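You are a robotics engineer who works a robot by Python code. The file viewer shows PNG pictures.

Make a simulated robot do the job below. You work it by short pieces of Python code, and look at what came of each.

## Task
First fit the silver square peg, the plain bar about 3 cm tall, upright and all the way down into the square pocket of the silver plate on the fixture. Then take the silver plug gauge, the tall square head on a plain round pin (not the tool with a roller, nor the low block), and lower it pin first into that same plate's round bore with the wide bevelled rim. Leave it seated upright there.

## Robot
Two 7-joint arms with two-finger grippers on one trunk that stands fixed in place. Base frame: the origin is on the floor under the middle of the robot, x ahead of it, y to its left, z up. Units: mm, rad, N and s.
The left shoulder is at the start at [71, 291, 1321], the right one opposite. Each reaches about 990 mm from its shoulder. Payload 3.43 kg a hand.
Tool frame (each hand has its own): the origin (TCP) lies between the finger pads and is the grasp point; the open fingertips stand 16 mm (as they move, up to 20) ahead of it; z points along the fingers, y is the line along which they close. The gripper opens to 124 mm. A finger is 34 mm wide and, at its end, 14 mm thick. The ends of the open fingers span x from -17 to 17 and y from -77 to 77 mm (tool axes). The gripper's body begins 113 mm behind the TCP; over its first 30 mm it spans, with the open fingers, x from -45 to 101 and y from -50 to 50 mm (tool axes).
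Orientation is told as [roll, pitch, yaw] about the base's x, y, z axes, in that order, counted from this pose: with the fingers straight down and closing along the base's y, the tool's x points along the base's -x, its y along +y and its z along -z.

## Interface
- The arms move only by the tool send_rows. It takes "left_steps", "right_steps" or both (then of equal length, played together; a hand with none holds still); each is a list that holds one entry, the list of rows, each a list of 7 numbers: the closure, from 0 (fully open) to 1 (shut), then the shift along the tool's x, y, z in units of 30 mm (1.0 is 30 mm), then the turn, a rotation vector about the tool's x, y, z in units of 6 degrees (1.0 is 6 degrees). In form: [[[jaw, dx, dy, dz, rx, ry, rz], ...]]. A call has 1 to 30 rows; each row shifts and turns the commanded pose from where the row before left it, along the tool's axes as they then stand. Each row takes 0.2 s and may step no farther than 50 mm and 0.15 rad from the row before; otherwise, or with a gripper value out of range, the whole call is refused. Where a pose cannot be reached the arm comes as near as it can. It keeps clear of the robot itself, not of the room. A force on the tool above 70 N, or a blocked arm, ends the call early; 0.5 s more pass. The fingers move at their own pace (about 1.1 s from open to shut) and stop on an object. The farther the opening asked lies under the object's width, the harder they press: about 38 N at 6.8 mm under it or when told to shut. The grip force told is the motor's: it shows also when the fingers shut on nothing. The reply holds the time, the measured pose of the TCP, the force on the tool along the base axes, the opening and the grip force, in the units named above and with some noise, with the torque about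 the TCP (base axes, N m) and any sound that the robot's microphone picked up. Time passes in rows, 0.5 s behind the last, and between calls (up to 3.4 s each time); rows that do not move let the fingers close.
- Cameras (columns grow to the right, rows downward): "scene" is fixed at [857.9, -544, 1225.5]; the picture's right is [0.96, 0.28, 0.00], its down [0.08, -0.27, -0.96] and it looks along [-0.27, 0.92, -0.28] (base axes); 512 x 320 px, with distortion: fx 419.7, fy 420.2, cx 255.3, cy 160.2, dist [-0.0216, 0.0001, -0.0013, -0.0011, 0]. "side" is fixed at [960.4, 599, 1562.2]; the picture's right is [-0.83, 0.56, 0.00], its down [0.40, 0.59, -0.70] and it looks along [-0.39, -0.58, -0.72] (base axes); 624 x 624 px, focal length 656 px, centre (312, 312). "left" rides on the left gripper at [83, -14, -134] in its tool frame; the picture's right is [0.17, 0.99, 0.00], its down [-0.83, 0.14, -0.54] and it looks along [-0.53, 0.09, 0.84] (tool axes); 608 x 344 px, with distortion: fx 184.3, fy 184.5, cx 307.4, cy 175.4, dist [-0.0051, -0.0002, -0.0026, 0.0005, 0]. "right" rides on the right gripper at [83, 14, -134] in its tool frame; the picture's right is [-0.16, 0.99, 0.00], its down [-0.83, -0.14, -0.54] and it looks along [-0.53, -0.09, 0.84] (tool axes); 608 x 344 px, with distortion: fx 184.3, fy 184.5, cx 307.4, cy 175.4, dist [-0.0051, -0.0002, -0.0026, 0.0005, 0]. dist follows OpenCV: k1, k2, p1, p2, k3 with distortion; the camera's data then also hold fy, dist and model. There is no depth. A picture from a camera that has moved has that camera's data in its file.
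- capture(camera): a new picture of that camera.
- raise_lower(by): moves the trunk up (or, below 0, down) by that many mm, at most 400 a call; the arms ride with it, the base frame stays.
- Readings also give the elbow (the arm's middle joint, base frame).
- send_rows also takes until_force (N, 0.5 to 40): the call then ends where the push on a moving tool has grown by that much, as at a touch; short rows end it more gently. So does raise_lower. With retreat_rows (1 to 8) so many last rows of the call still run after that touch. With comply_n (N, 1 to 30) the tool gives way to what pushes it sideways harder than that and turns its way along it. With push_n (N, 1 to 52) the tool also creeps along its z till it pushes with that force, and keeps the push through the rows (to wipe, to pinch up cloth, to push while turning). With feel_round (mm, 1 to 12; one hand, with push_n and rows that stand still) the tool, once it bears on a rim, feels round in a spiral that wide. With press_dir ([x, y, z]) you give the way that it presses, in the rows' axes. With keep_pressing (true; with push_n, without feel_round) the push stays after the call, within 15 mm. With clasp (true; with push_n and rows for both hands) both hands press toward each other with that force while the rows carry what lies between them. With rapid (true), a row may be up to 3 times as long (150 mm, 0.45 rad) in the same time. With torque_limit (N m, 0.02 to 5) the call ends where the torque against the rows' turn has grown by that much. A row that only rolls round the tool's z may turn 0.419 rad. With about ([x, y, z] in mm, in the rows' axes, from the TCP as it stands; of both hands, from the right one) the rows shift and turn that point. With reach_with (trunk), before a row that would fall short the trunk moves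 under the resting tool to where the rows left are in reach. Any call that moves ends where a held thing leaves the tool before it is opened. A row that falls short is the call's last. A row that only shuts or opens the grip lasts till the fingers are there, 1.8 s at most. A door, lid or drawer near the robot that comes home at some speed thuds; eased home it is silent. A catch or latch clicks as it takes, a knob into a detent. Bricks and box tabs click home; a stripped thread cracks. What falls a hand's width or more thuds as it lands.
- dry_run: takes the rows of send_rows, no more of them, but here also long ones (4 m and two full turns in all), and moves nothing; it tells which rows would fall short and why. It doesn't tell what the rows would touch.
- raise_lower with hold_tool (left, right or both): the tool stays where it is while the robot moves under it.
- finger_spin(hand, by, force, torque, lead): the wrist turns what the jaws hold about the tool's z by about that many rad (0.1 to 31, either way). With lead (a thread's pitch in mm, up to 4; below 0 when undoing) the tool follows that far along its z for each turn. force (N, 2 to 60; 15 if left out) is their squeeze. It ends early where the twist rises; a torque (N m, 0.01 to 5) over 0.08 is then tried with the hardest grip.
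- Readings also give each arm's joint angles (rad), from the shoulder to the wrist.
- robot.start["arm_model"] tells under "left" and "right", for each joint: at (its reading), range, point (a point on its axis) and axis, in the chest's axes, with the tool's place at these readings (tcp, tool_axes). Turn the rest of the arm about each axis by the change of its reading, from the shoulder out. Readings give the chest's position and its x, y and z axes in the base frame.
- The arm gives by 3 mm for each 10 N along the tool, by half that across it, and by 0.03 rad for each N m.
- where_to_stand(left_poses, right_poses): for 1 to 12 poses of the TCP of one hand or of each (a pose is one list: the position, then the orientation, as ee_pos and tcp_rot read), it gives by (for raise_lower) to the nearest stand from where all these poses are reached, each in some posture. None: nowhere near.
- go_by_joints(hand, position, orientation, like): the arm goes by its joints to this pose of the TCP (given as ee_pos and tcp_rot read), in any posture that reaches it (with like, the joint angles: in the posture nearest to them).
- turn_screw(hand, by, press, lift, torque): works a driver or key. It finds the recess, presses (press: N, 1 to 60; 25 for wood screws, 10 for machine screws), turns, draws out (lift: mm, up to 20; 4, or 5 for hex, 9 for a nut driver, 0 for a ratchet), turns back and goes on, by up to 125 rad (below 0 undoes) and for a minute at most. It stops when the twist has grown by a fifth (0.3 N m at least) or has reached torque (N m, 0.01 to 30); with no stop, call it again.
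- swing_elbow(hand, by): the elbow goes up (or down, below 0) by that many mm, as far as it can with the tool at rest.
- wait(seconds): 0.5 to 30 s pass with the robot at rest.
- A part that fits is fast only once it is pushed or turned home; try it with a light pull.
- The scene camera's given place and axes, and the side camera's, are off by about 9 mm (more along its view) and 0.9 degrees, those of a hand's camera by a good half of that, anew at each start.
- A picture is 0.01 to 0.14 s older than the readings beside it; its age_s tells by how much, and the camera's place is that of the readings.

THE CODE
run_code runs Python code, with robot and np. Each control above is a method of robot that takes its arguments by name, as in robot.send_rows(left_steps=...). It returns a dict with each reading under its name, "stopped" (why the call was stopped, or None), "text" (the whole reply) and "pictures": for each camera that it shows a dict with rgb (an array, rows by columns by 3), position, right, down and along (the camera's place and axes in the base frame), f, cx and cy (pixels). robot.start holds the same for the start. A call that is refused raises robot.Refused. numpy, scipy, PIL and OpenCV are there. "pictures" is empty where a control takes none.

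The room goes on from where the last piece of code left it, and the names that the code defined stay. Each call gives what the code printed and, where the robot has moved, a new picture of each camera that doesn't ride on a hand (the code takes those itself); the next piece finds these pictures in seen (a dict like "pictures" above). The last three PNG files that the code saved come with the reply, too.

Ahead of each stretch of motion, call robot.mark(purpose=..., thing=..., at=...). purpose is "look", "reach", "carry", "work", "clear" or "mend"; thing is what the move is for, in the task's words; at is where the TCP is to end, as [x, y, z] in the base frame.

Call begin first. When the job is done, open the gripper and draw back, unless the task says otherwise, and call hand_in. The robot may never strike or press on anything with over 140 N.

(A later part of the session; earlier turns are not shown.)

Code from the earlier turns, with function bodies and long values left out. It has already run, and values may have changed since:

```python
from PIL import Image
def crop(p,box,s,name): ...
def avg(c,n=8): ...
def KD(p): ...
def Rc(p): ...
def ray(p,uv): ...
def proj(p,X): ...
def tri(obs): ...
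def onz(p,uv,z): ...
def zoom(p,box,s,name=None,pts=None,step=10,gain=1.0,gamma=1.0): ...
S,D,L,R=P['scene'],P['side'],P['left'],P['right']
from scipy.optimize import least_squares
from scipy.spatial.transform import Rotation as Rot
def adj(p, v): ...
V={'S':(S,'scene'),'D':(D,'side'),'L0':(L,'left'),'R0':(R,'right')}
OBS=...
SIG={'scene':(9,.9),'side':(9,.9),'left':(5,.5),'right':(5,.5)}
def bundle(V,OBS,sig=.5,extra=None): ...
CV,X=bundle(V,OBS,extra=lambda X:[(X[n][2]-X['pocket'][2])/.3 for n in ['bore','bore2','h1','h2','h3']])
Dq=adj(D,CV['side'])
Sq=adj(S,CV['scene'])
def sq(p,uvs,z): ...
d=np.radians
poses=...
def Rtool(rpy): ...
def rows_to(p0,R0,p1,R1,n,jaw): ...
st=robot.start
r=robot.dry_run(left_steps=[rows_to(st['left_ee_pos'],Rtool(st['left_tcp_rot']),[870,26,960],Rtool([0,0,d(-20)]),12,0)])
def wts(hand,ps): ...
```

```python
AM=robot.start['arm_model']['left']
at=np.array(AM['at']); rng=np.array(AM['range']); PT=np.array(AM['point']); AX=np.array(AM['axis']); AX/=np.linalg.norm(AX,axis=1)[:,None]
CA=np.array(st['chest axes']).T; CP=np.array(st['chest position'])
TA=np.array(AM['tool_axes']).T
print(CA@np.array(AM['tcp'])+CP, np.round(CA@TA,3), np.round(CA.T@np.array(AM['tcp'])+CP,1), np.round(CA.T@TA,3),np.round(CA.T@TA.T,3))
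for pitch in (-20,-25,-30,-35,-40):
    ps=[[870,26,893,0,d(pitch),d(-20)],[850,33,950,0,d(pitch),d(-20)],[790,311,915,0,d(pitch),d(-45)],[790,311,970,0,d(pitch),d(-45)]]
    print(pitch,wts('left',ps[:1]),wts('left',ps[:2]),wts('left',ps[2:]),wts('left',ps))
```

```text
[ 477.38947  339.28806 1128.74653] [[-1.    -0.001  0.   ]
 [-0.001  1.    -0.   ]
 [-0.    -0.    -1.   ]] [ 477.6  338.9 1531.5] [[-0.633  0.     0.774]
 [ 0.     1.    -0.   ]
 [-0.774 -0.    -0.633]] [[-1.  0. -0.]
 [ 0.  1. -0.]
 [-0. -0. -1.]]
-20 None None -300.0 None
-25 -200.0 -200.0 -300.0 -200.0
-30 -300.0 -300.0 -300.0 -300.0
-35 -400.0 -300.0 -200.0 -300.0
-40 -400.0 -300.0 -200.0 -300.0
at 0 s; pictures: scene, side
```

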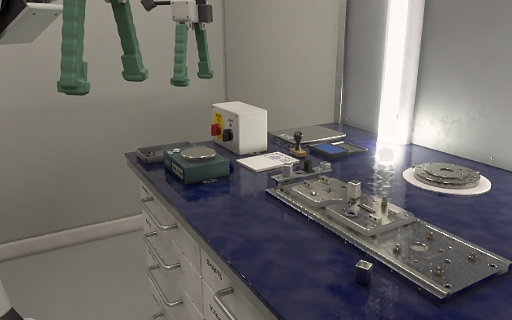

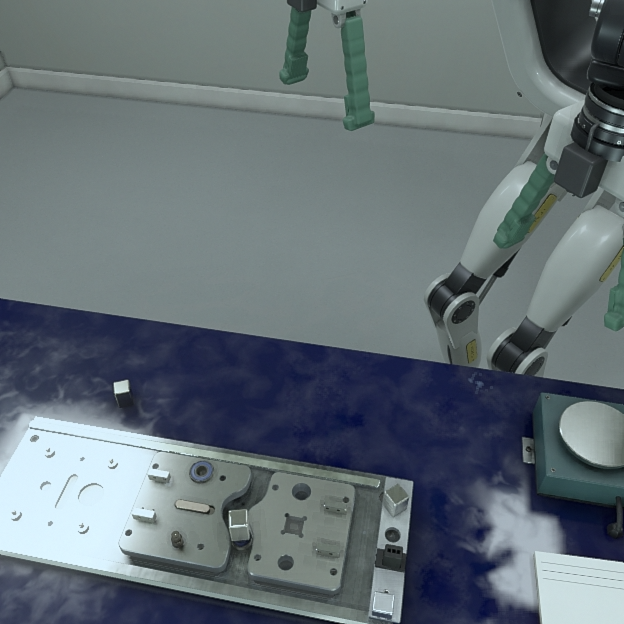

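```python
def fk(q,cp=CP,ca=CA,full=False):
    R=np.eye(3);t=np.zeros(3);pts=[]
    for i in range(7):
        pts.append(ca@(R@PT[i]+t)+cp)
        Ri=Rot.from_rotvec(AX[i]*(q[i]-at[i])).as_matrix(); ti=PT[i]-Ri@PT[i]
        t=R@ti+t; R=R@Ri
    p=ca@(R@np.array(AM['tcp'])+t)+cp; Rt=ca@R@TA
    return (p,Rt,np.array(pts)) if full else (p,Rt)
def ik(p,Rt,q0,cp=CP,ca=CA,w=1e-3):
    mid=rng.mean(1); half=(rng[:,1]-rng[:,0])/2
    def f(q):
        a,b=fk(q,cp,ca); return np.r_[(a-p),200*Rot.from_matrix(b.T@Rt).as_rotvec(),w*100*(q-q0),3*np.maximum(0,np.abs(q-mid)-(half-.25))]
    s=least_squares(f,np.clip(q0,rng[:,0]+1e-3,rng[:,1]-1e-3),bounds=(rng[:,0],rng[:,1])); return s.x,np.linalg.norm(s.fun[:6])
np.set_printoptions(precision=2,suppress=True,linewidth=160)
print(fk(at,full=True)[2])
for dz in (-150,-200,-250,-300):
  for pitch in (-30,-35,-40):
    q=at.copy();print(dz,pitch)
    for nm,p,y in [('peg',[870,26,893],-20),('pocket',[790,311,915],-45)]:
        q,e=ik(np.array(p),Rtool([0,d(pitch),d(y)]),q,CP+[0,0,dz]); print('  ',nm,q,round(e,1),fk(q,CP+[0,0,dz],full=True)[2][3])
```

```text
[[  70.69  215.91 1321.43]
 [  70.66  290.81 1321.43]
 [ 133.2   378.04 1363.81]
 [ 304.59  562.31 1465.24]
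 [ 450.68  327.78 1448.49]
 [ 477.29  339.39 1373.68]
 [ 477.33  339.39 1318.67]]
-150 -30
   peg [ 2.09 -0.27 -2.4   0.33 -0.72  0.55  2.29] 0.0 [ 436.83  168.32 1175.6 ]
   pocket [ 2.36  0.56 -2.32  1.17 -0.57  0.5   1.67] 0.0 [ 395.99  475.34 1267.45]
-150 -35
   peg [ 2.17 -0.13 -2.28  0.67 -0.65  0.27  2.34] 0.0 [ 448.18  218.64 1208.54]
   pocket [ 2.36  0.62 -2.32  1.24 -0.47  0.45  1.69] 0.0 [ 384.67  496.5  1262.02]
-150 -40
   peg [ 2.16 -0.03 -2.17  0.83 -0.62  0.07  2.31] 0.0 [ 452.74  251.28 1210.85]
   pocket [ 2.35  0.68 -2.32  1.29 -0.36  0.41  1.7 ] 0.0 [ 374.09  514.87 1254.15]
-200 -30
   peg [ 2.17 -0.26 -2.4   0.36 -0.76  0.6   2.29] 0.0 [ 435.62  169.72 1156.65]
   pocket [ 2.45  0.55 -2.32  1.17 -0.63  0.56  1.68] 0.0 [ 388.19  473.08 1244.18]
-200 -35
   peg [ 2.25 -0.12 -2.27  0.69 -0.7   0.32  2.35] 0.0 [ 444.1   220.09 1189.58]
   pocket [ 2.45  0.62 -2.32  1.25 -0.52  0.51  1.7 ] 0.0 [ 376.33  495.45 1238.93]
-200 -40
   peg [ 2.24 -0.03 -2.15  0.86 -0.68  0.12  2.33] 0.0 [ 448.53  253.83 1191.79]
   pocket [ 2.43  0.68 -2.31  1.3  -0.43  0.45  1.71] 0.0 [ 365.31  515.56 1229.99]
-250 -30
   peg [ 2.25 -0.28 -2.47  0.36 -0.76  0.71  2.34] 0.1 [ 431.24  166.73 1132.16]
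   pocket [ 2.52  0.54 -2.32  1.14 -0.69  0.63  1.67] 0.0 [ 381.08  467.01 1218.76]
-250 -35
   peg [ 2.33 -0.13 -2.29  0.68 -0.72  0.41  2.37] 0.0 [ 437.14  216.15 1167.47]
   pocket [ 2.53  0.61 -2.32  1.23 -0.58  0.57  1.71] 0.0 [ 368.57  490.93 1213.98]
-250 -40
   peg [ 2.32 -0.03 -2.15  0.85 -0.72  0.18  2.33] 0.0 [ 441.86  251.8  1170.41]
   pocket [ 2.51  0.68 -2.29  1.29 -0.5   0.51  1.72] 0.0 [ 357.36  513.19 1203.6 ]
-300 -30
   peg [ 2.31 -0.3  -2.57  0.32 -0.71  0.84  2.41] 0.8 [ 425.72  161.97 1101.64]
   pocket [ 2.58  0.51 -2.32  1.09 -0.76  0.71  1.65] 0.0 [ 375.4   456.6  1191.01]
-300 -35
   peg [ 2.39 -0.16 -2.32  0.63 -0.75  0.51  2.37] 0.0 [ 428.66  206.73 1139.2 ]
   pocket [ 2.6   0.58 -2.32  1.19 -0.64  0.64  1.71] 0.0 [ 361.92  482.69 1187.15]
-300 -40
   peg [ 2.39 -0.05 -2.16  0.81 -0.76  0.27  2.34] 0.0 [ 433.02  244.83 1146.67]
   pocket [ 2.59  0.65 -2.3   1.26 -0.55  0.58  1.73] 0.0 [ 350.25  506.12 1178.22]
at 0 s; pictures: none, as the robot has not moved
```

```python
def vheight(p,Xtop,uv):
    s=least_squares(lambda h: proj(p,Xtop-[0,0,h[0]])[0]-uv,[20.]); return s.x[0],s.fun
zt=X['pegtop'][2]
print('peg h',vheight(Dq,onz(Dq,(113.8,393.8),zt),(118.5,408)),vheight(Sq,onz(Sq,(355,265),zt),(354.2,284)))
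print('plate t',vheight(Dq,onz(Dq,(300,583.2),896.5),(299.8,588.3)),vheight(Sq,onz(Sq,(317,201.3),896.5),(316.5,208.3)))
print('edge',onz(Dq,(0,298),863),onz(Dq,(300,342),863),onz(Dq,(624,388),863))
for uv,y in [((455,303),-90),((517,352),90)]:
    o,dd=ray(Dq,uv); print('knee',o+dd*(y-o[1])/dd[1])
def Rlean(az,lean,flip=True):
    R=Rtool([0,-d(lean),d(az)])
    return R@np.diag([-1.,-1,1]) if flip else R
def rpy(R): return Rot.from_matrix(R@np.diag([-1.,1,-1])).as_euler('xyz')
def rows_path(p0,R0,poses,jaws):
    rows=[];p=np.array(p0,float);R=R0.copy()
    for (p1,R1),j in zip(poses,jaws):
        rows.append([float(j)]+[float(v) for v in R.T@(np.array(p1)-p)/30]+[float(v) for v in Rot.from_matrix(R.T@R1).as_rotvec()/d(6)]); p=np.array(p1,float);R=R1
    return rows
def ease(n,a=.2):
    t=(np.arange(n)+.5)/n; v=np.minimum(1,np.minimum(t,1-t)/a+.15); return np.cumsum(v)/v.sum()
p0=np.array(st['left_ee_pos']); R0=Rtool(st['left_tcp_rot'])
p1=np.array([845,35,1140.]); s=ease(28,.12)
poses=[(p0+(p1-p0)*t, Rtool([0,-d(35)*t,d(-20)*t])@Rot.from_rotvec([0,0,np.pi*t]).as_matrix()) for t in s]
print(np.round(rpy(poses[13][1]),2),np.round(rpy(poses[-1][1]),2),np.round(rpy(Rlean(-20,35)),2))
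rows=rows_path(p0,R0,poses,[.6*t for t in s]); print(np.linalg.norm(np.array(rows)[:,4:],axis=1).max()*d(6))
print(robot.dry_run(left_steps=[rows])['text'])
q=at.copy()
for p,Rr in poses[::3]:
    q,e=ik(p,Rr,q); print(q,round(e,1))
```

```text
peg h (np.float64(30.283702482565793), array([ 0.34, -0.12])) (np.float64(32.26803170281557), array([-0.72, -0.06]))
plate t (np.float64(13.006976614974217), array([ 0.39, -0.01])) (np.float64(15.22711024002472), array([0.19, 0.01]))
edge [ 953.19 -265.15  863.  ] [622.66  68.36 863.  ] [307.86 382.19 863.  ]
knee [106.34 -90.   522.38]
knee [ 96.82  90.   519.97]
[ 0.31  0.   -1.75] [0.   0.61 2.79] [0.   0.61 2.79]
0.13852157350703084
every row is in reach
[ 2.78  0.78 -2.21  2.08 -1.26  0.41  2.72] 0.0
[ 2.73  0.7  -2.17  2.01 -1.22  0.37  2.42] 0.0
[ 2.7   0.59 -2.18  1.92 -1.14  0.33  2.04] 0.0
[ 2.69  0.49 -2.21  1.82 -1.06  0.3   1.66] 0.0
[ 2.67  0.38 -2.25  1.71 -0.95  0.29  1.27] 0.0
[ 2.66  0.27 -2.31  1.59 -0.84  0.29  0.89] 0.0
[ 2.61  0.18 -2.32  1.45 -0.78  0.28  0.48] 0.0
[ 2.54  0.1  -2.32  1.29 -0.73  0.28  0.06] 0.0
[ 2.47  0.01 -2.32  1.09 -0.68  0.29 -0.38] 0.0
[ 2.41 -0.05 -2.32  0.94 -0.66  0.32 -0.65] 0.0
at 0 s; pictures: scene, side
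```

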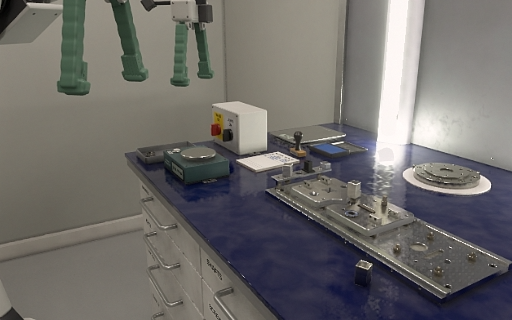

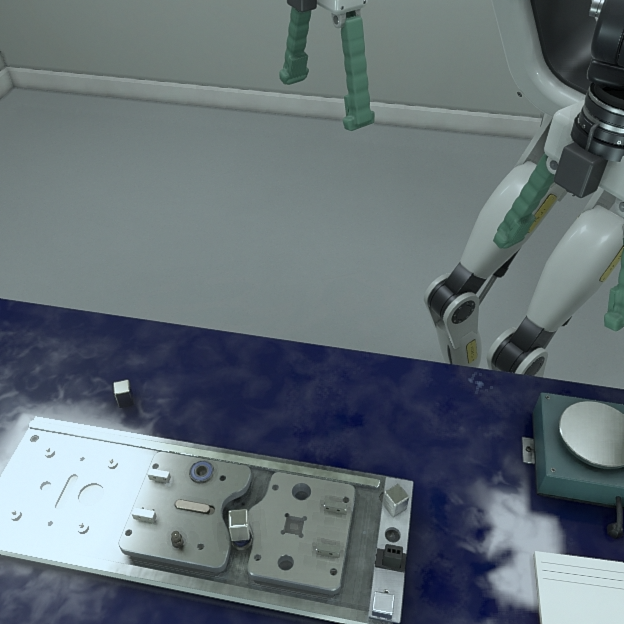

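```python
p1=np.array([850,33,1140.])
poses=[(p0+(p1-p0)*t, Rtool([0,-d(35)*t,d(-20)*t])@Rot.from_rotvec([0,0,np.pi*t]).as_matrix()) for t in s]
rows=rows_path(p0,R0,poses,[.64*min(1,1.3*t) for t in s])
print(robot.dry_run(left_steps=[rows])['text'])
robot.mark(purpose='reach',thing='silver square peg',at=[850,33,1140])
r=robot.send_rows(left_steps=[rows]); print(r['text'])
def look(name,n=6):
    ims=[];ps=[];rs=[]
    for i in range(n):
        rr=robot.capture(camera='left'); p=rr['pictures']['left']; ims.append(p['rgb'].astype(float)); ps.append(p); rs.append(rr)
    q=dict(p)
    for k in ['position','right','down','along']: q[k]=np.mean([pp[k] for pp in ps],0)
    q['flt']=np.mean(ims,0); q['rgb']=np.clip(q['flt']+.5,0,255).astype(np.uint8)
    print('cam',q['position'],np.std([pp['position'] for pp in ps],0),list(rr.keys()))
    V[name]=(q,'left'); return q
L1=look('L1'); zoom(L1,(0,0,608,344),2,'a.png',step=50)
```

```text
every row is in reach
t: 6.1
left_ee_pos: [849.5, 32.3, 1140.7]
left_tcp_rot: [0.0, 0.612, 2.79]
left_wrist_force: [-0.2, -0.4, -0.1]
left_moment: [-0.02, -0.02, 0.0]
left_grip_width: 44.7
left_grasp_force: 0.1
left_joint angles: [2.37, -0.042, -2.199, 0.878, -0.761, 0.283, -0.766]
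left_elbow: [437.5, 248.3, 1433.6]
right_ee_pos: [511.7, -29.5, 1167.3]
right_tcp_rot: [-0.001, 0.0, -0.001]
right_wrist_force: [0.8, -0.3, -0.6]
right_moment: [0.01, 0.02, 0.01]
right_grip_width: 123.8
right_grasp_force: 0.0
right_joint angles: [2.806, 0.014, -2.142, 1.707, -0.911, 0.71, -3.011]
right_elbow: [356.8, -271.1, 1581.8]
left joints allow a turn about the tool's z of: [0.0, -6.283]
trunk travel left (down, up): [-475.0, 116.0]
chest position: [53.7, 0.2, 1326.5]
chest axes: [[0.902, 0.0, -0.4318], [0.0001, 1.0, 0.0], [0.4318, 0.0, 0.902]]
cam [ 847.1   49.4 1299.3] [0. 0. 0.] ['stopped', 'text', 'taken', 'pictures']
at 6 s; pictures: scene, side, a.png
```

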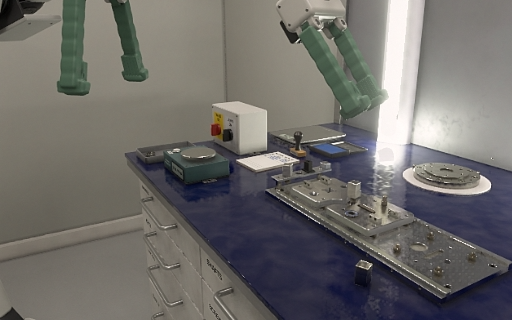

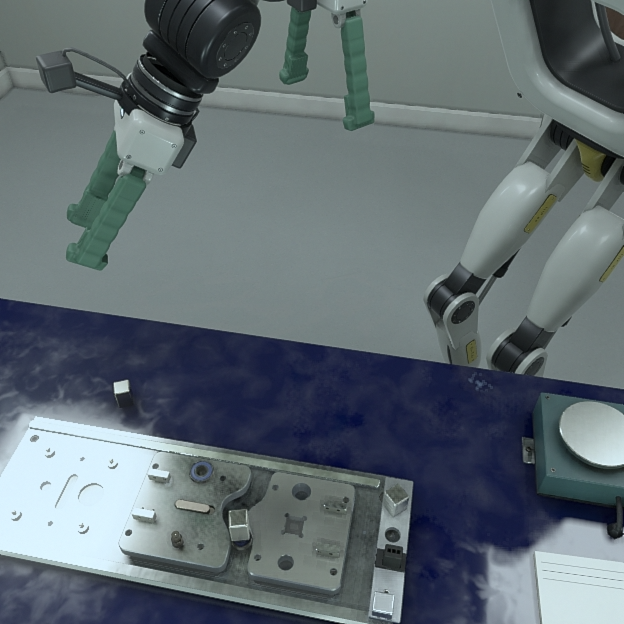

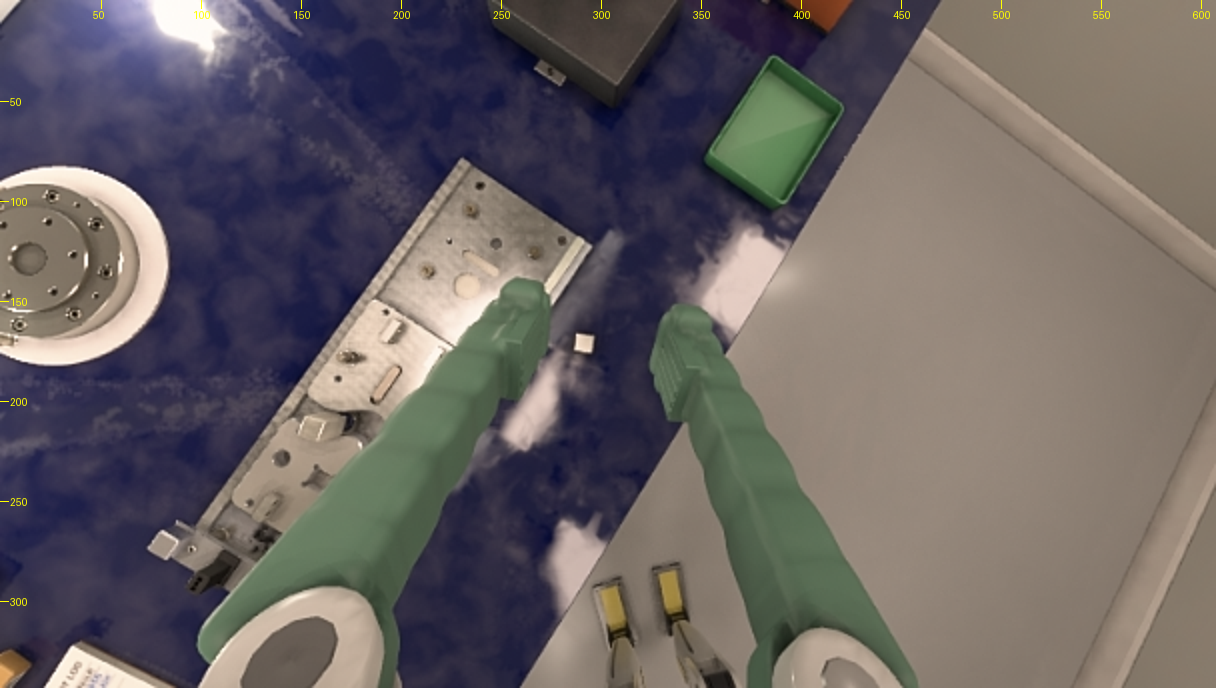

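```python
def pose(r): return np.array(r['left_ee_pos'],float),Rtool(r['left_tcp_rot'])
r1=r; pT,RT=pose(r)
S1=avg('scene');D1=avg('side')
def toolpts(pT,RT,pts): return np.array(pts,float)@RT.T+pT
w=22.35
box=[[x,y,z] for x in(-17,17) for y in (-w,w) for z in (18,-18)]+[[0,0,0]]
a=zoom(S1,(320,60,400,130),9,pts=proj(adj(S1,CV['scene']),toolpts(pT,RT,box)))
b=zoom(D1,(55,190,135,280),7,pts=proj(adj(D1,CV['side']),toolpts(pT,RT,box)))
im=Image.new('RGB',(a.width+b.width,630)); im.paste(a,(0,0)); im.paste(b,(a.width,0)); im.save('a.png')
zoom(L1,(230,120,380,230),8,'b.png',pts=np.vstack([proj(adj(L1,CV['left']),toolpts(pT,RT,box)),proj(adj(L1,CV['left']),X['pegtop'])]))
zoom(L1,(65,140,225,300),7,'c.png',pts=proj(adj(L1,CV['left']),list(X.values())))
```

```text
at 6 s; pictures: a.png, b.png, c.png
```

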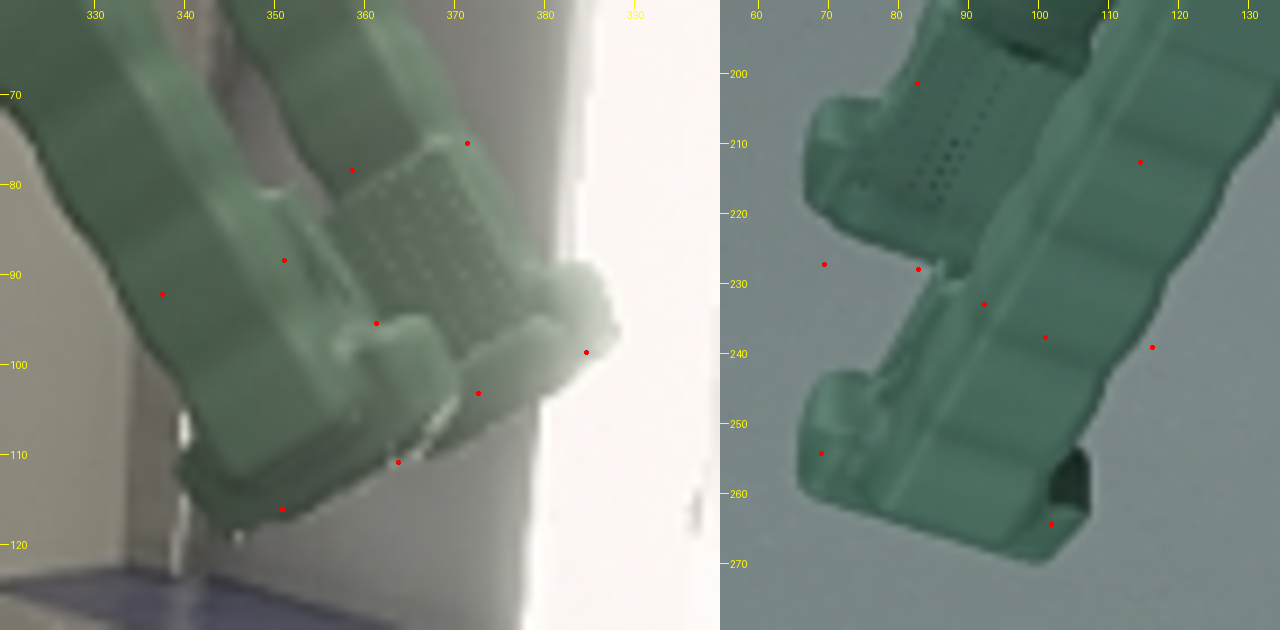

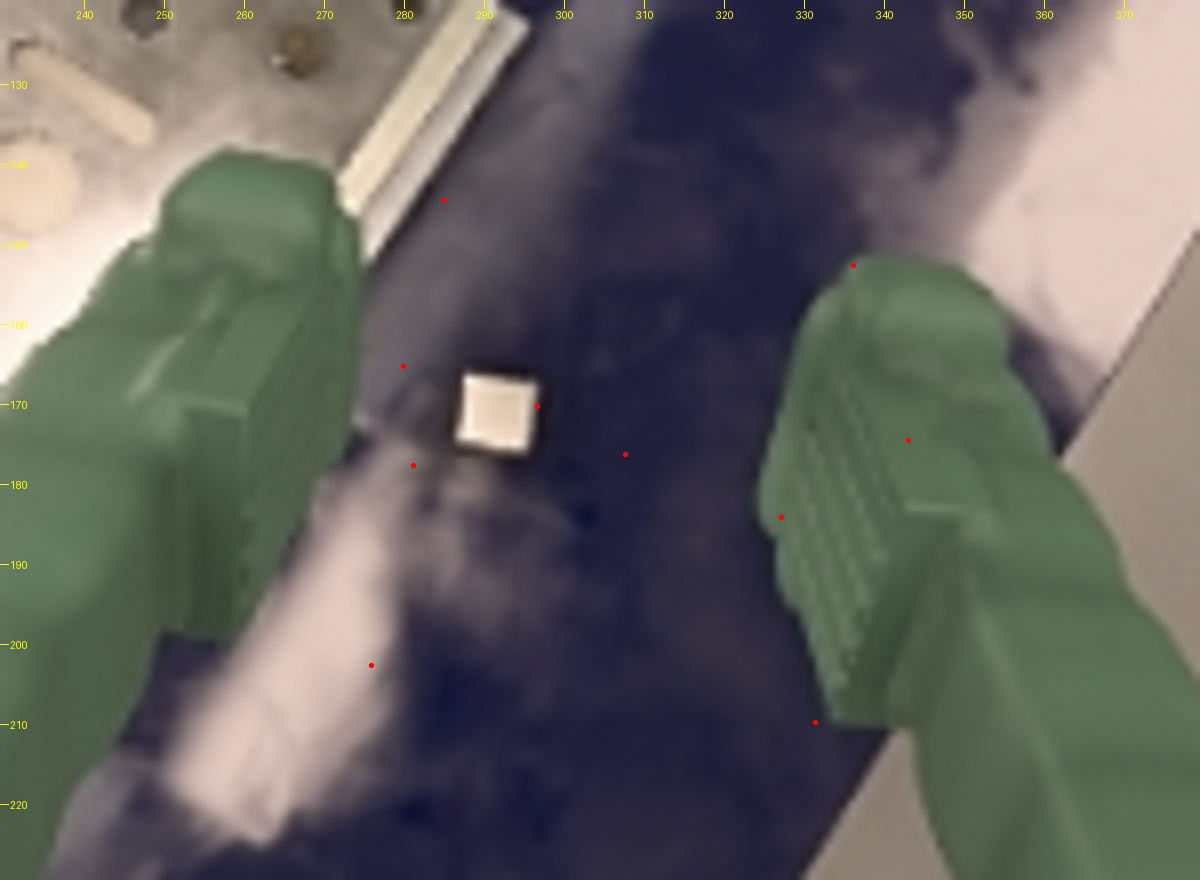

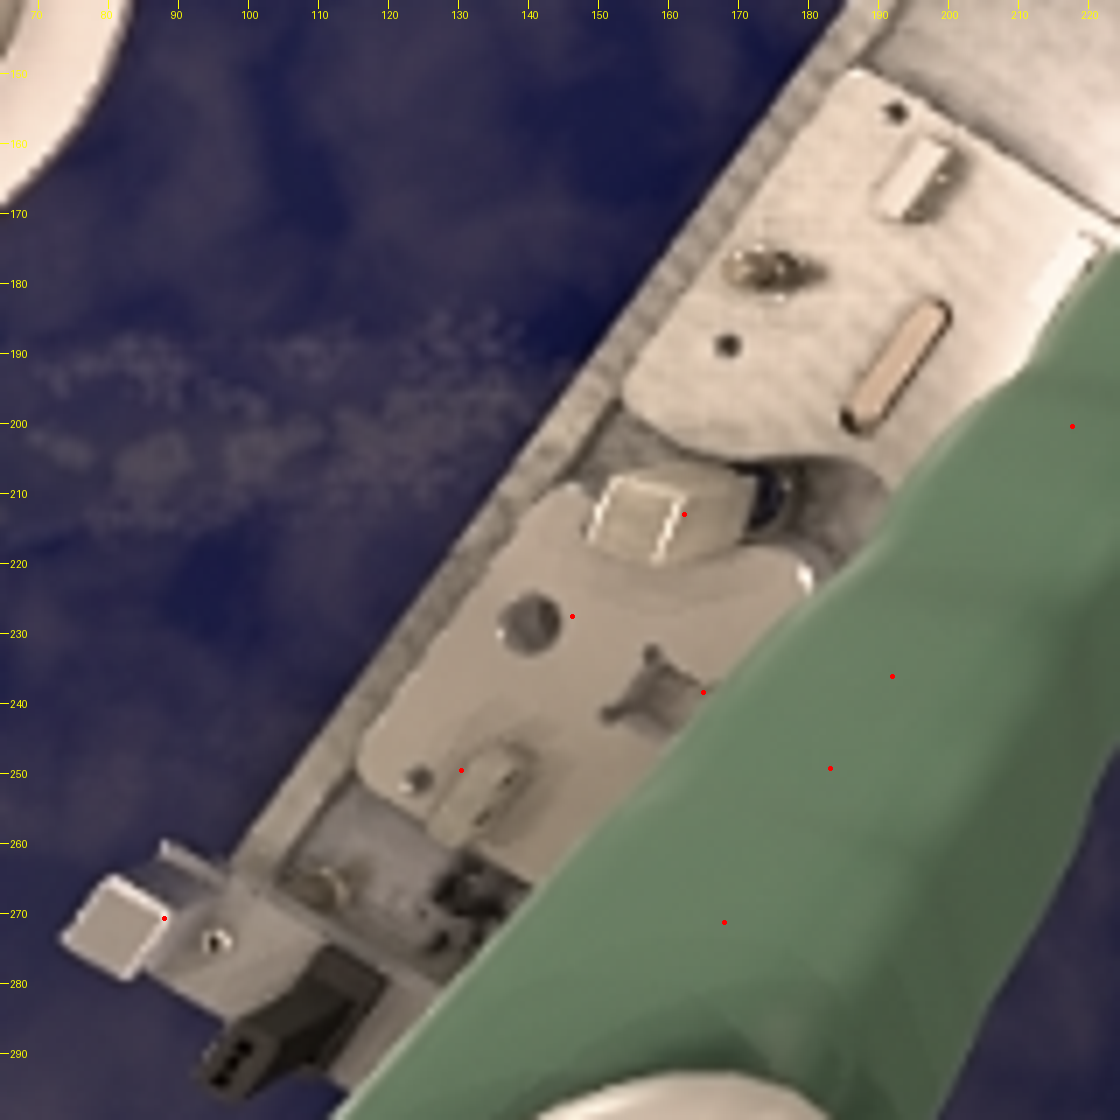

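```python
robot.mark(purpose='reach',thing='silver square peg',at=[850,33,960])
r=robot.raise_lower(by=-180); print(r['text']); r2=r
L2=look('L2'); zoom(L2,(0,0,608,344),2,'a.png',step=50)
```

```text
t: 8.9
left_ee_pos: [849.0, 33.1, 961.4]
left_tcp_rot: [0.0, 0.612, 2.79]
left_wrist_force: [0.6, -0.3, 0.5]
left_moment: [-0.01, 0.0, 0.01]
left_grip_width: 44.7
left_grasp_force: 0.0
left_joint angles: [2.436, 0.089, -1.792, 1.011, -1.019, -0.038, -0.948]
left_elbow: [478.6, 293.8, 1230.0]
right_ee_pos: [512.0, -29.7, 987.7]
right_tcp_rot: [0.001, -0.003, 0.001]
right_wrist_force: [-0.1, 0.5, 0.2]
right_moment: [0.03, -0.03, 0.02]
right_grip_width: 123.8
right_grasp_force: 0.0
right_joint angles: [2.868, 0.094, -1.918, 1.791, -1.143, 0.588, -3.005]
right_elbow: [413.6, -298.6, 1376.7]
trunk travel left (down, up): [-295.0, 296.0]
chest position: [86.0, -0.0, 1155.9]
chest axes: [[0.8107, 0.0, -0.5855], [0.0, 1.0, 0.0], [0.5855, 0.0, 0.8107]]
cam [ 846.6   51.  1119. ] [0. 0. 0.] ['stopped', 'text', 'taken', 'pictures']
at 9 s; pictures: scene, side, a.png
```

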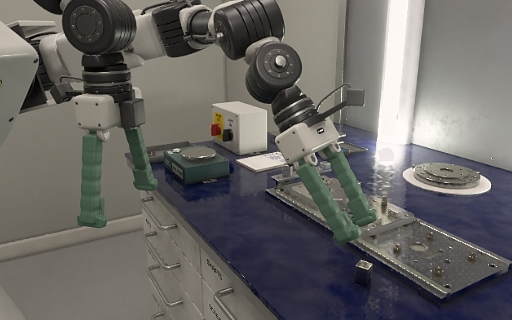

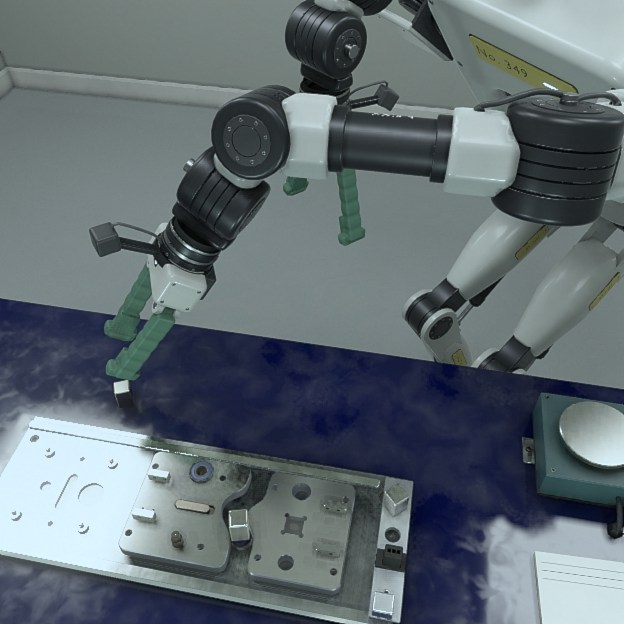

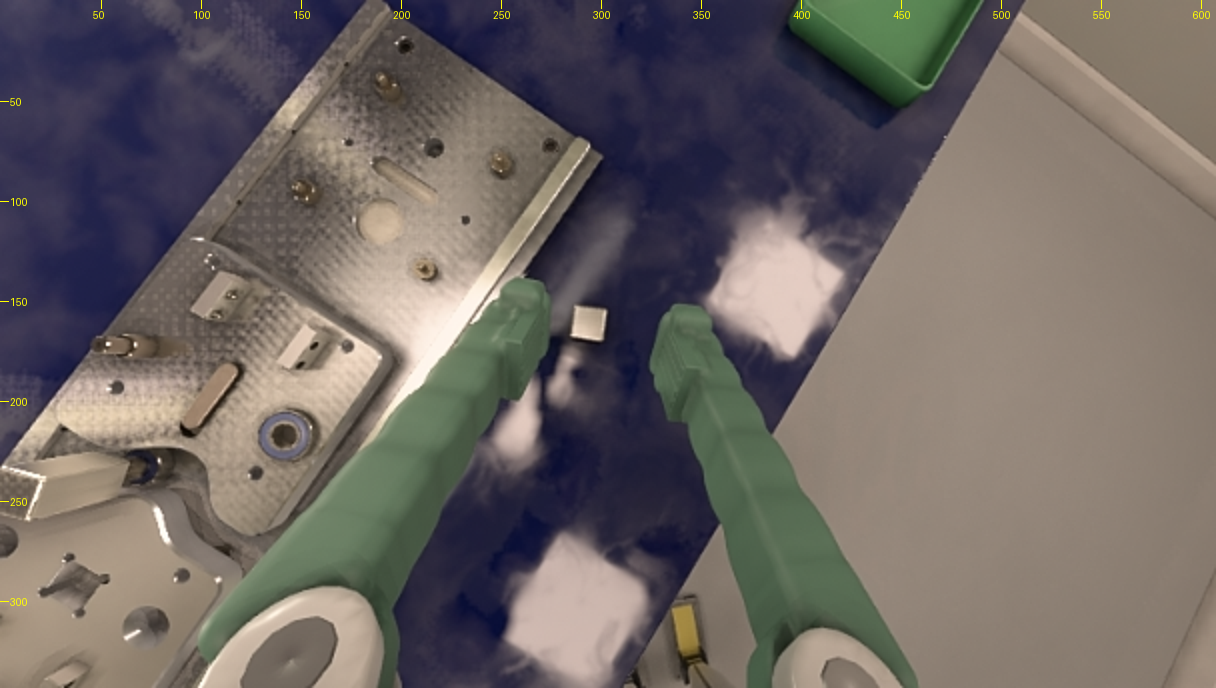

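```python
zoom(L2,(0,225,120,344),10,'a.png',step=5)
zoom(L2,(270,140,320,185),22,'b.png',step=5)
zoom(L2,(40,10,310,250),5,'c.png')
```

```text
at 9 s; pictures: a.png, b.png, c.png
```

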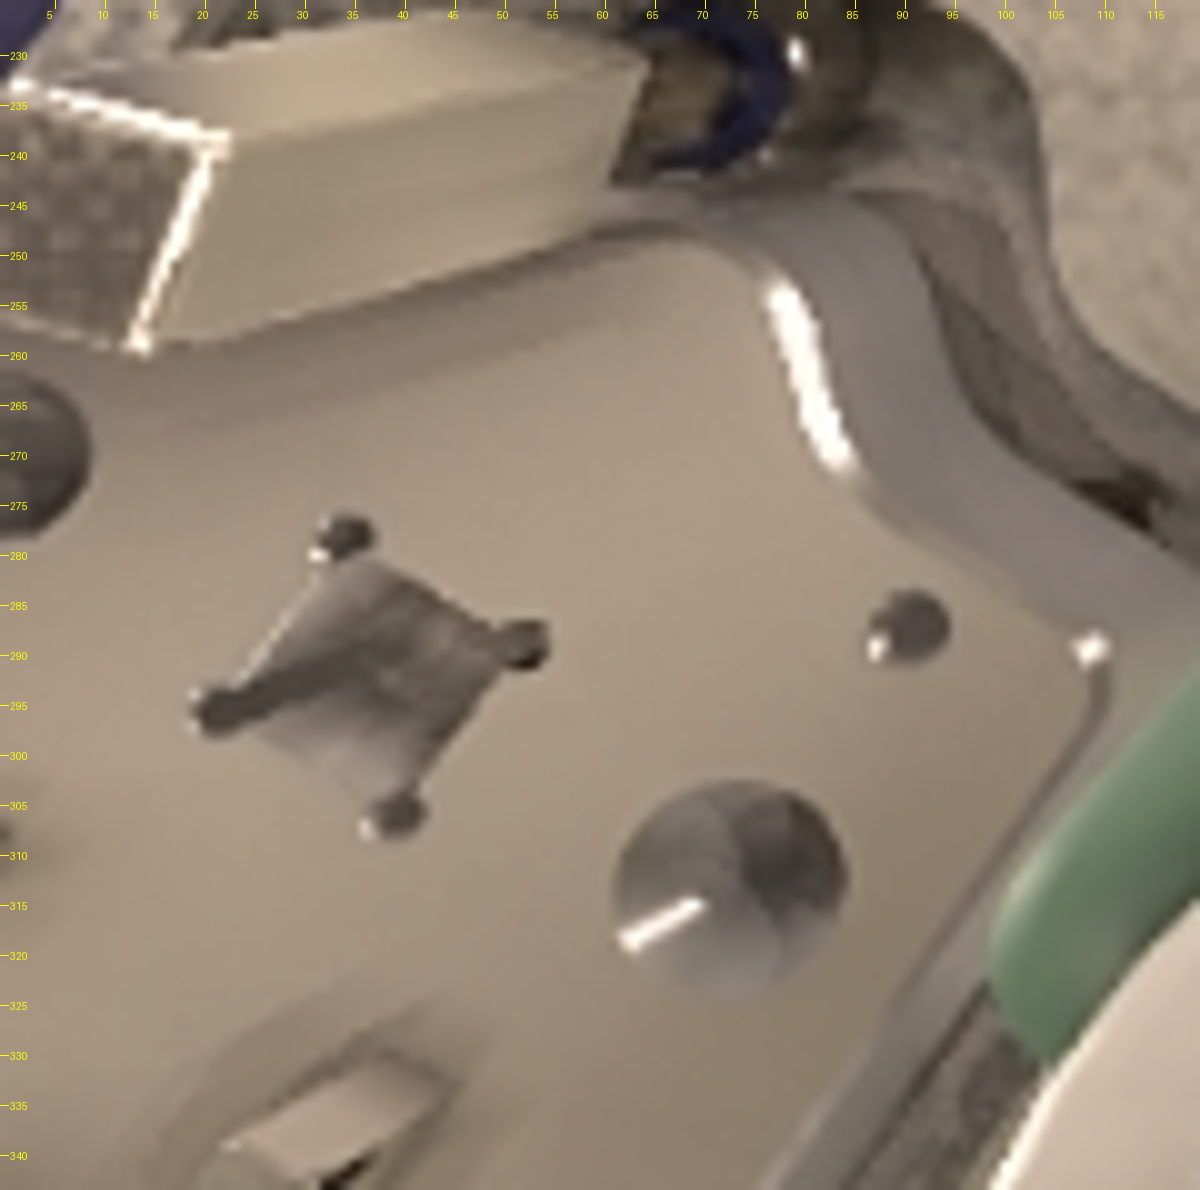

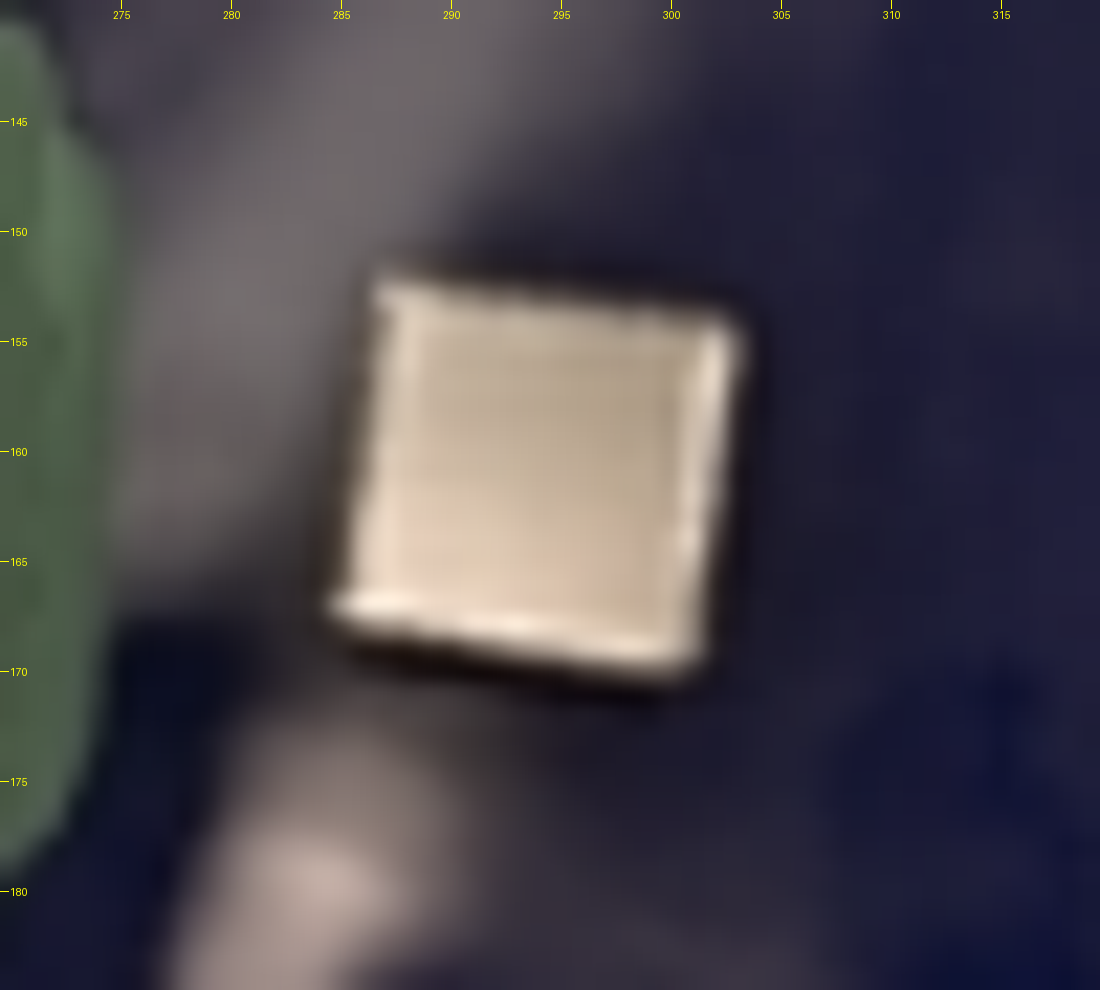

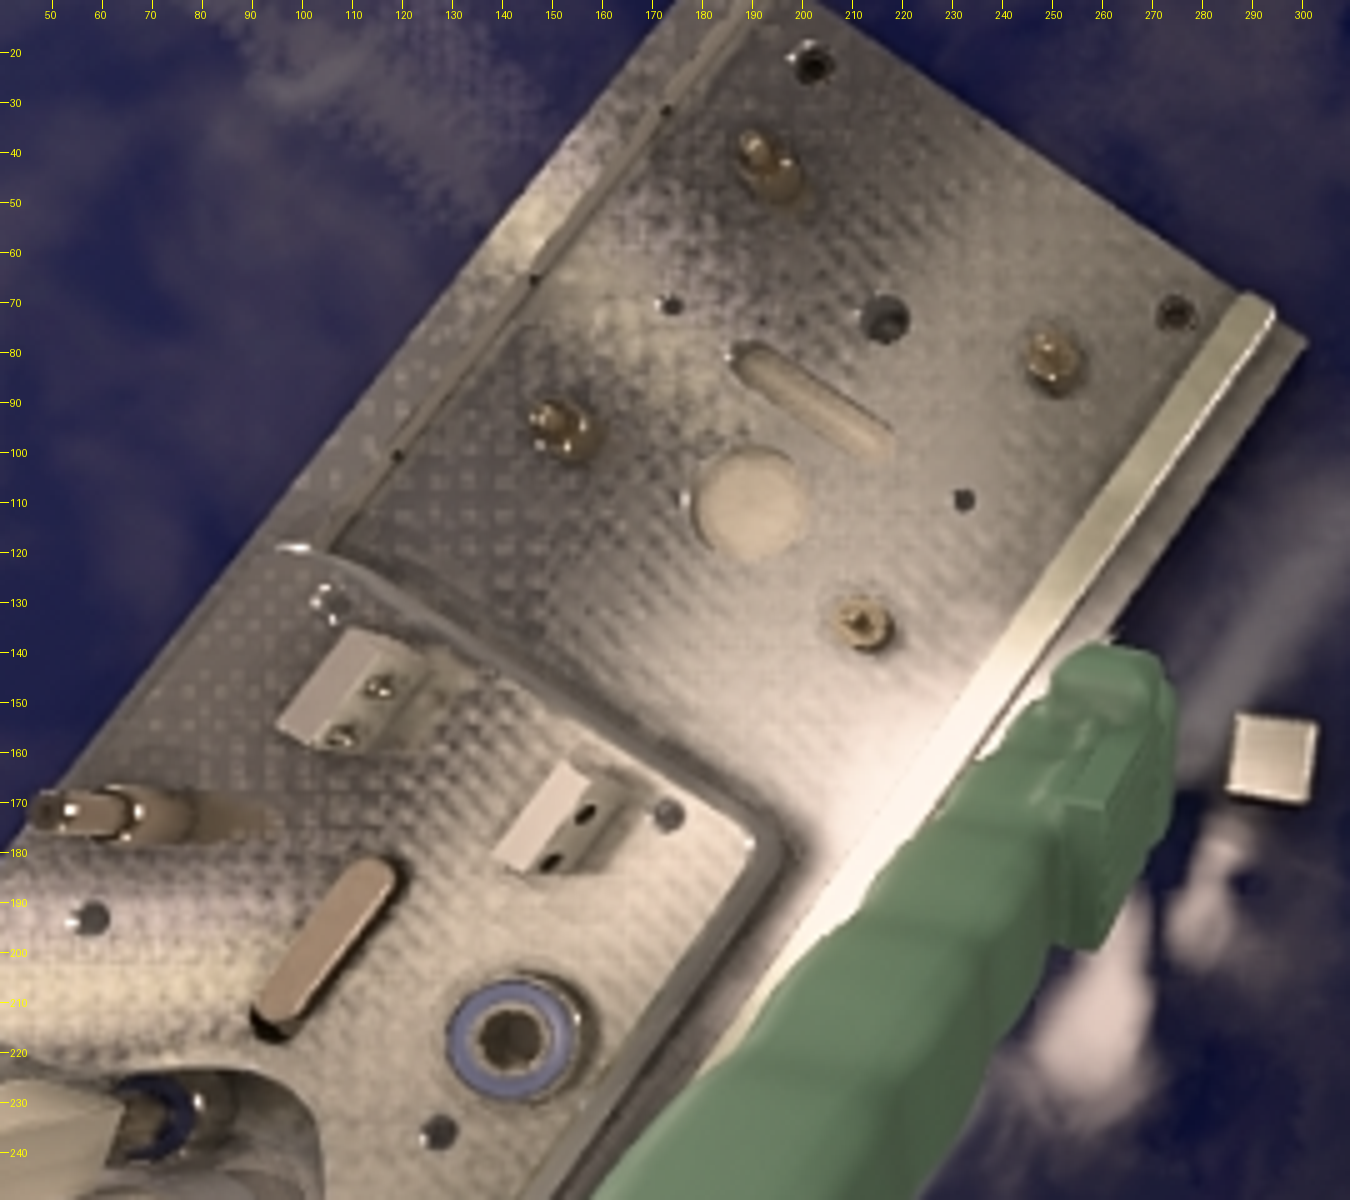

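```python
zoom(D,(0,410,260,590),5,'a.png')
zoom(L1,(180,70,305,190),9,'b.png')
zoom(S,(335,195,512,305),8,'c.png')
```

```text
at 9 s; pictures: a.png, b.png, c.png
```

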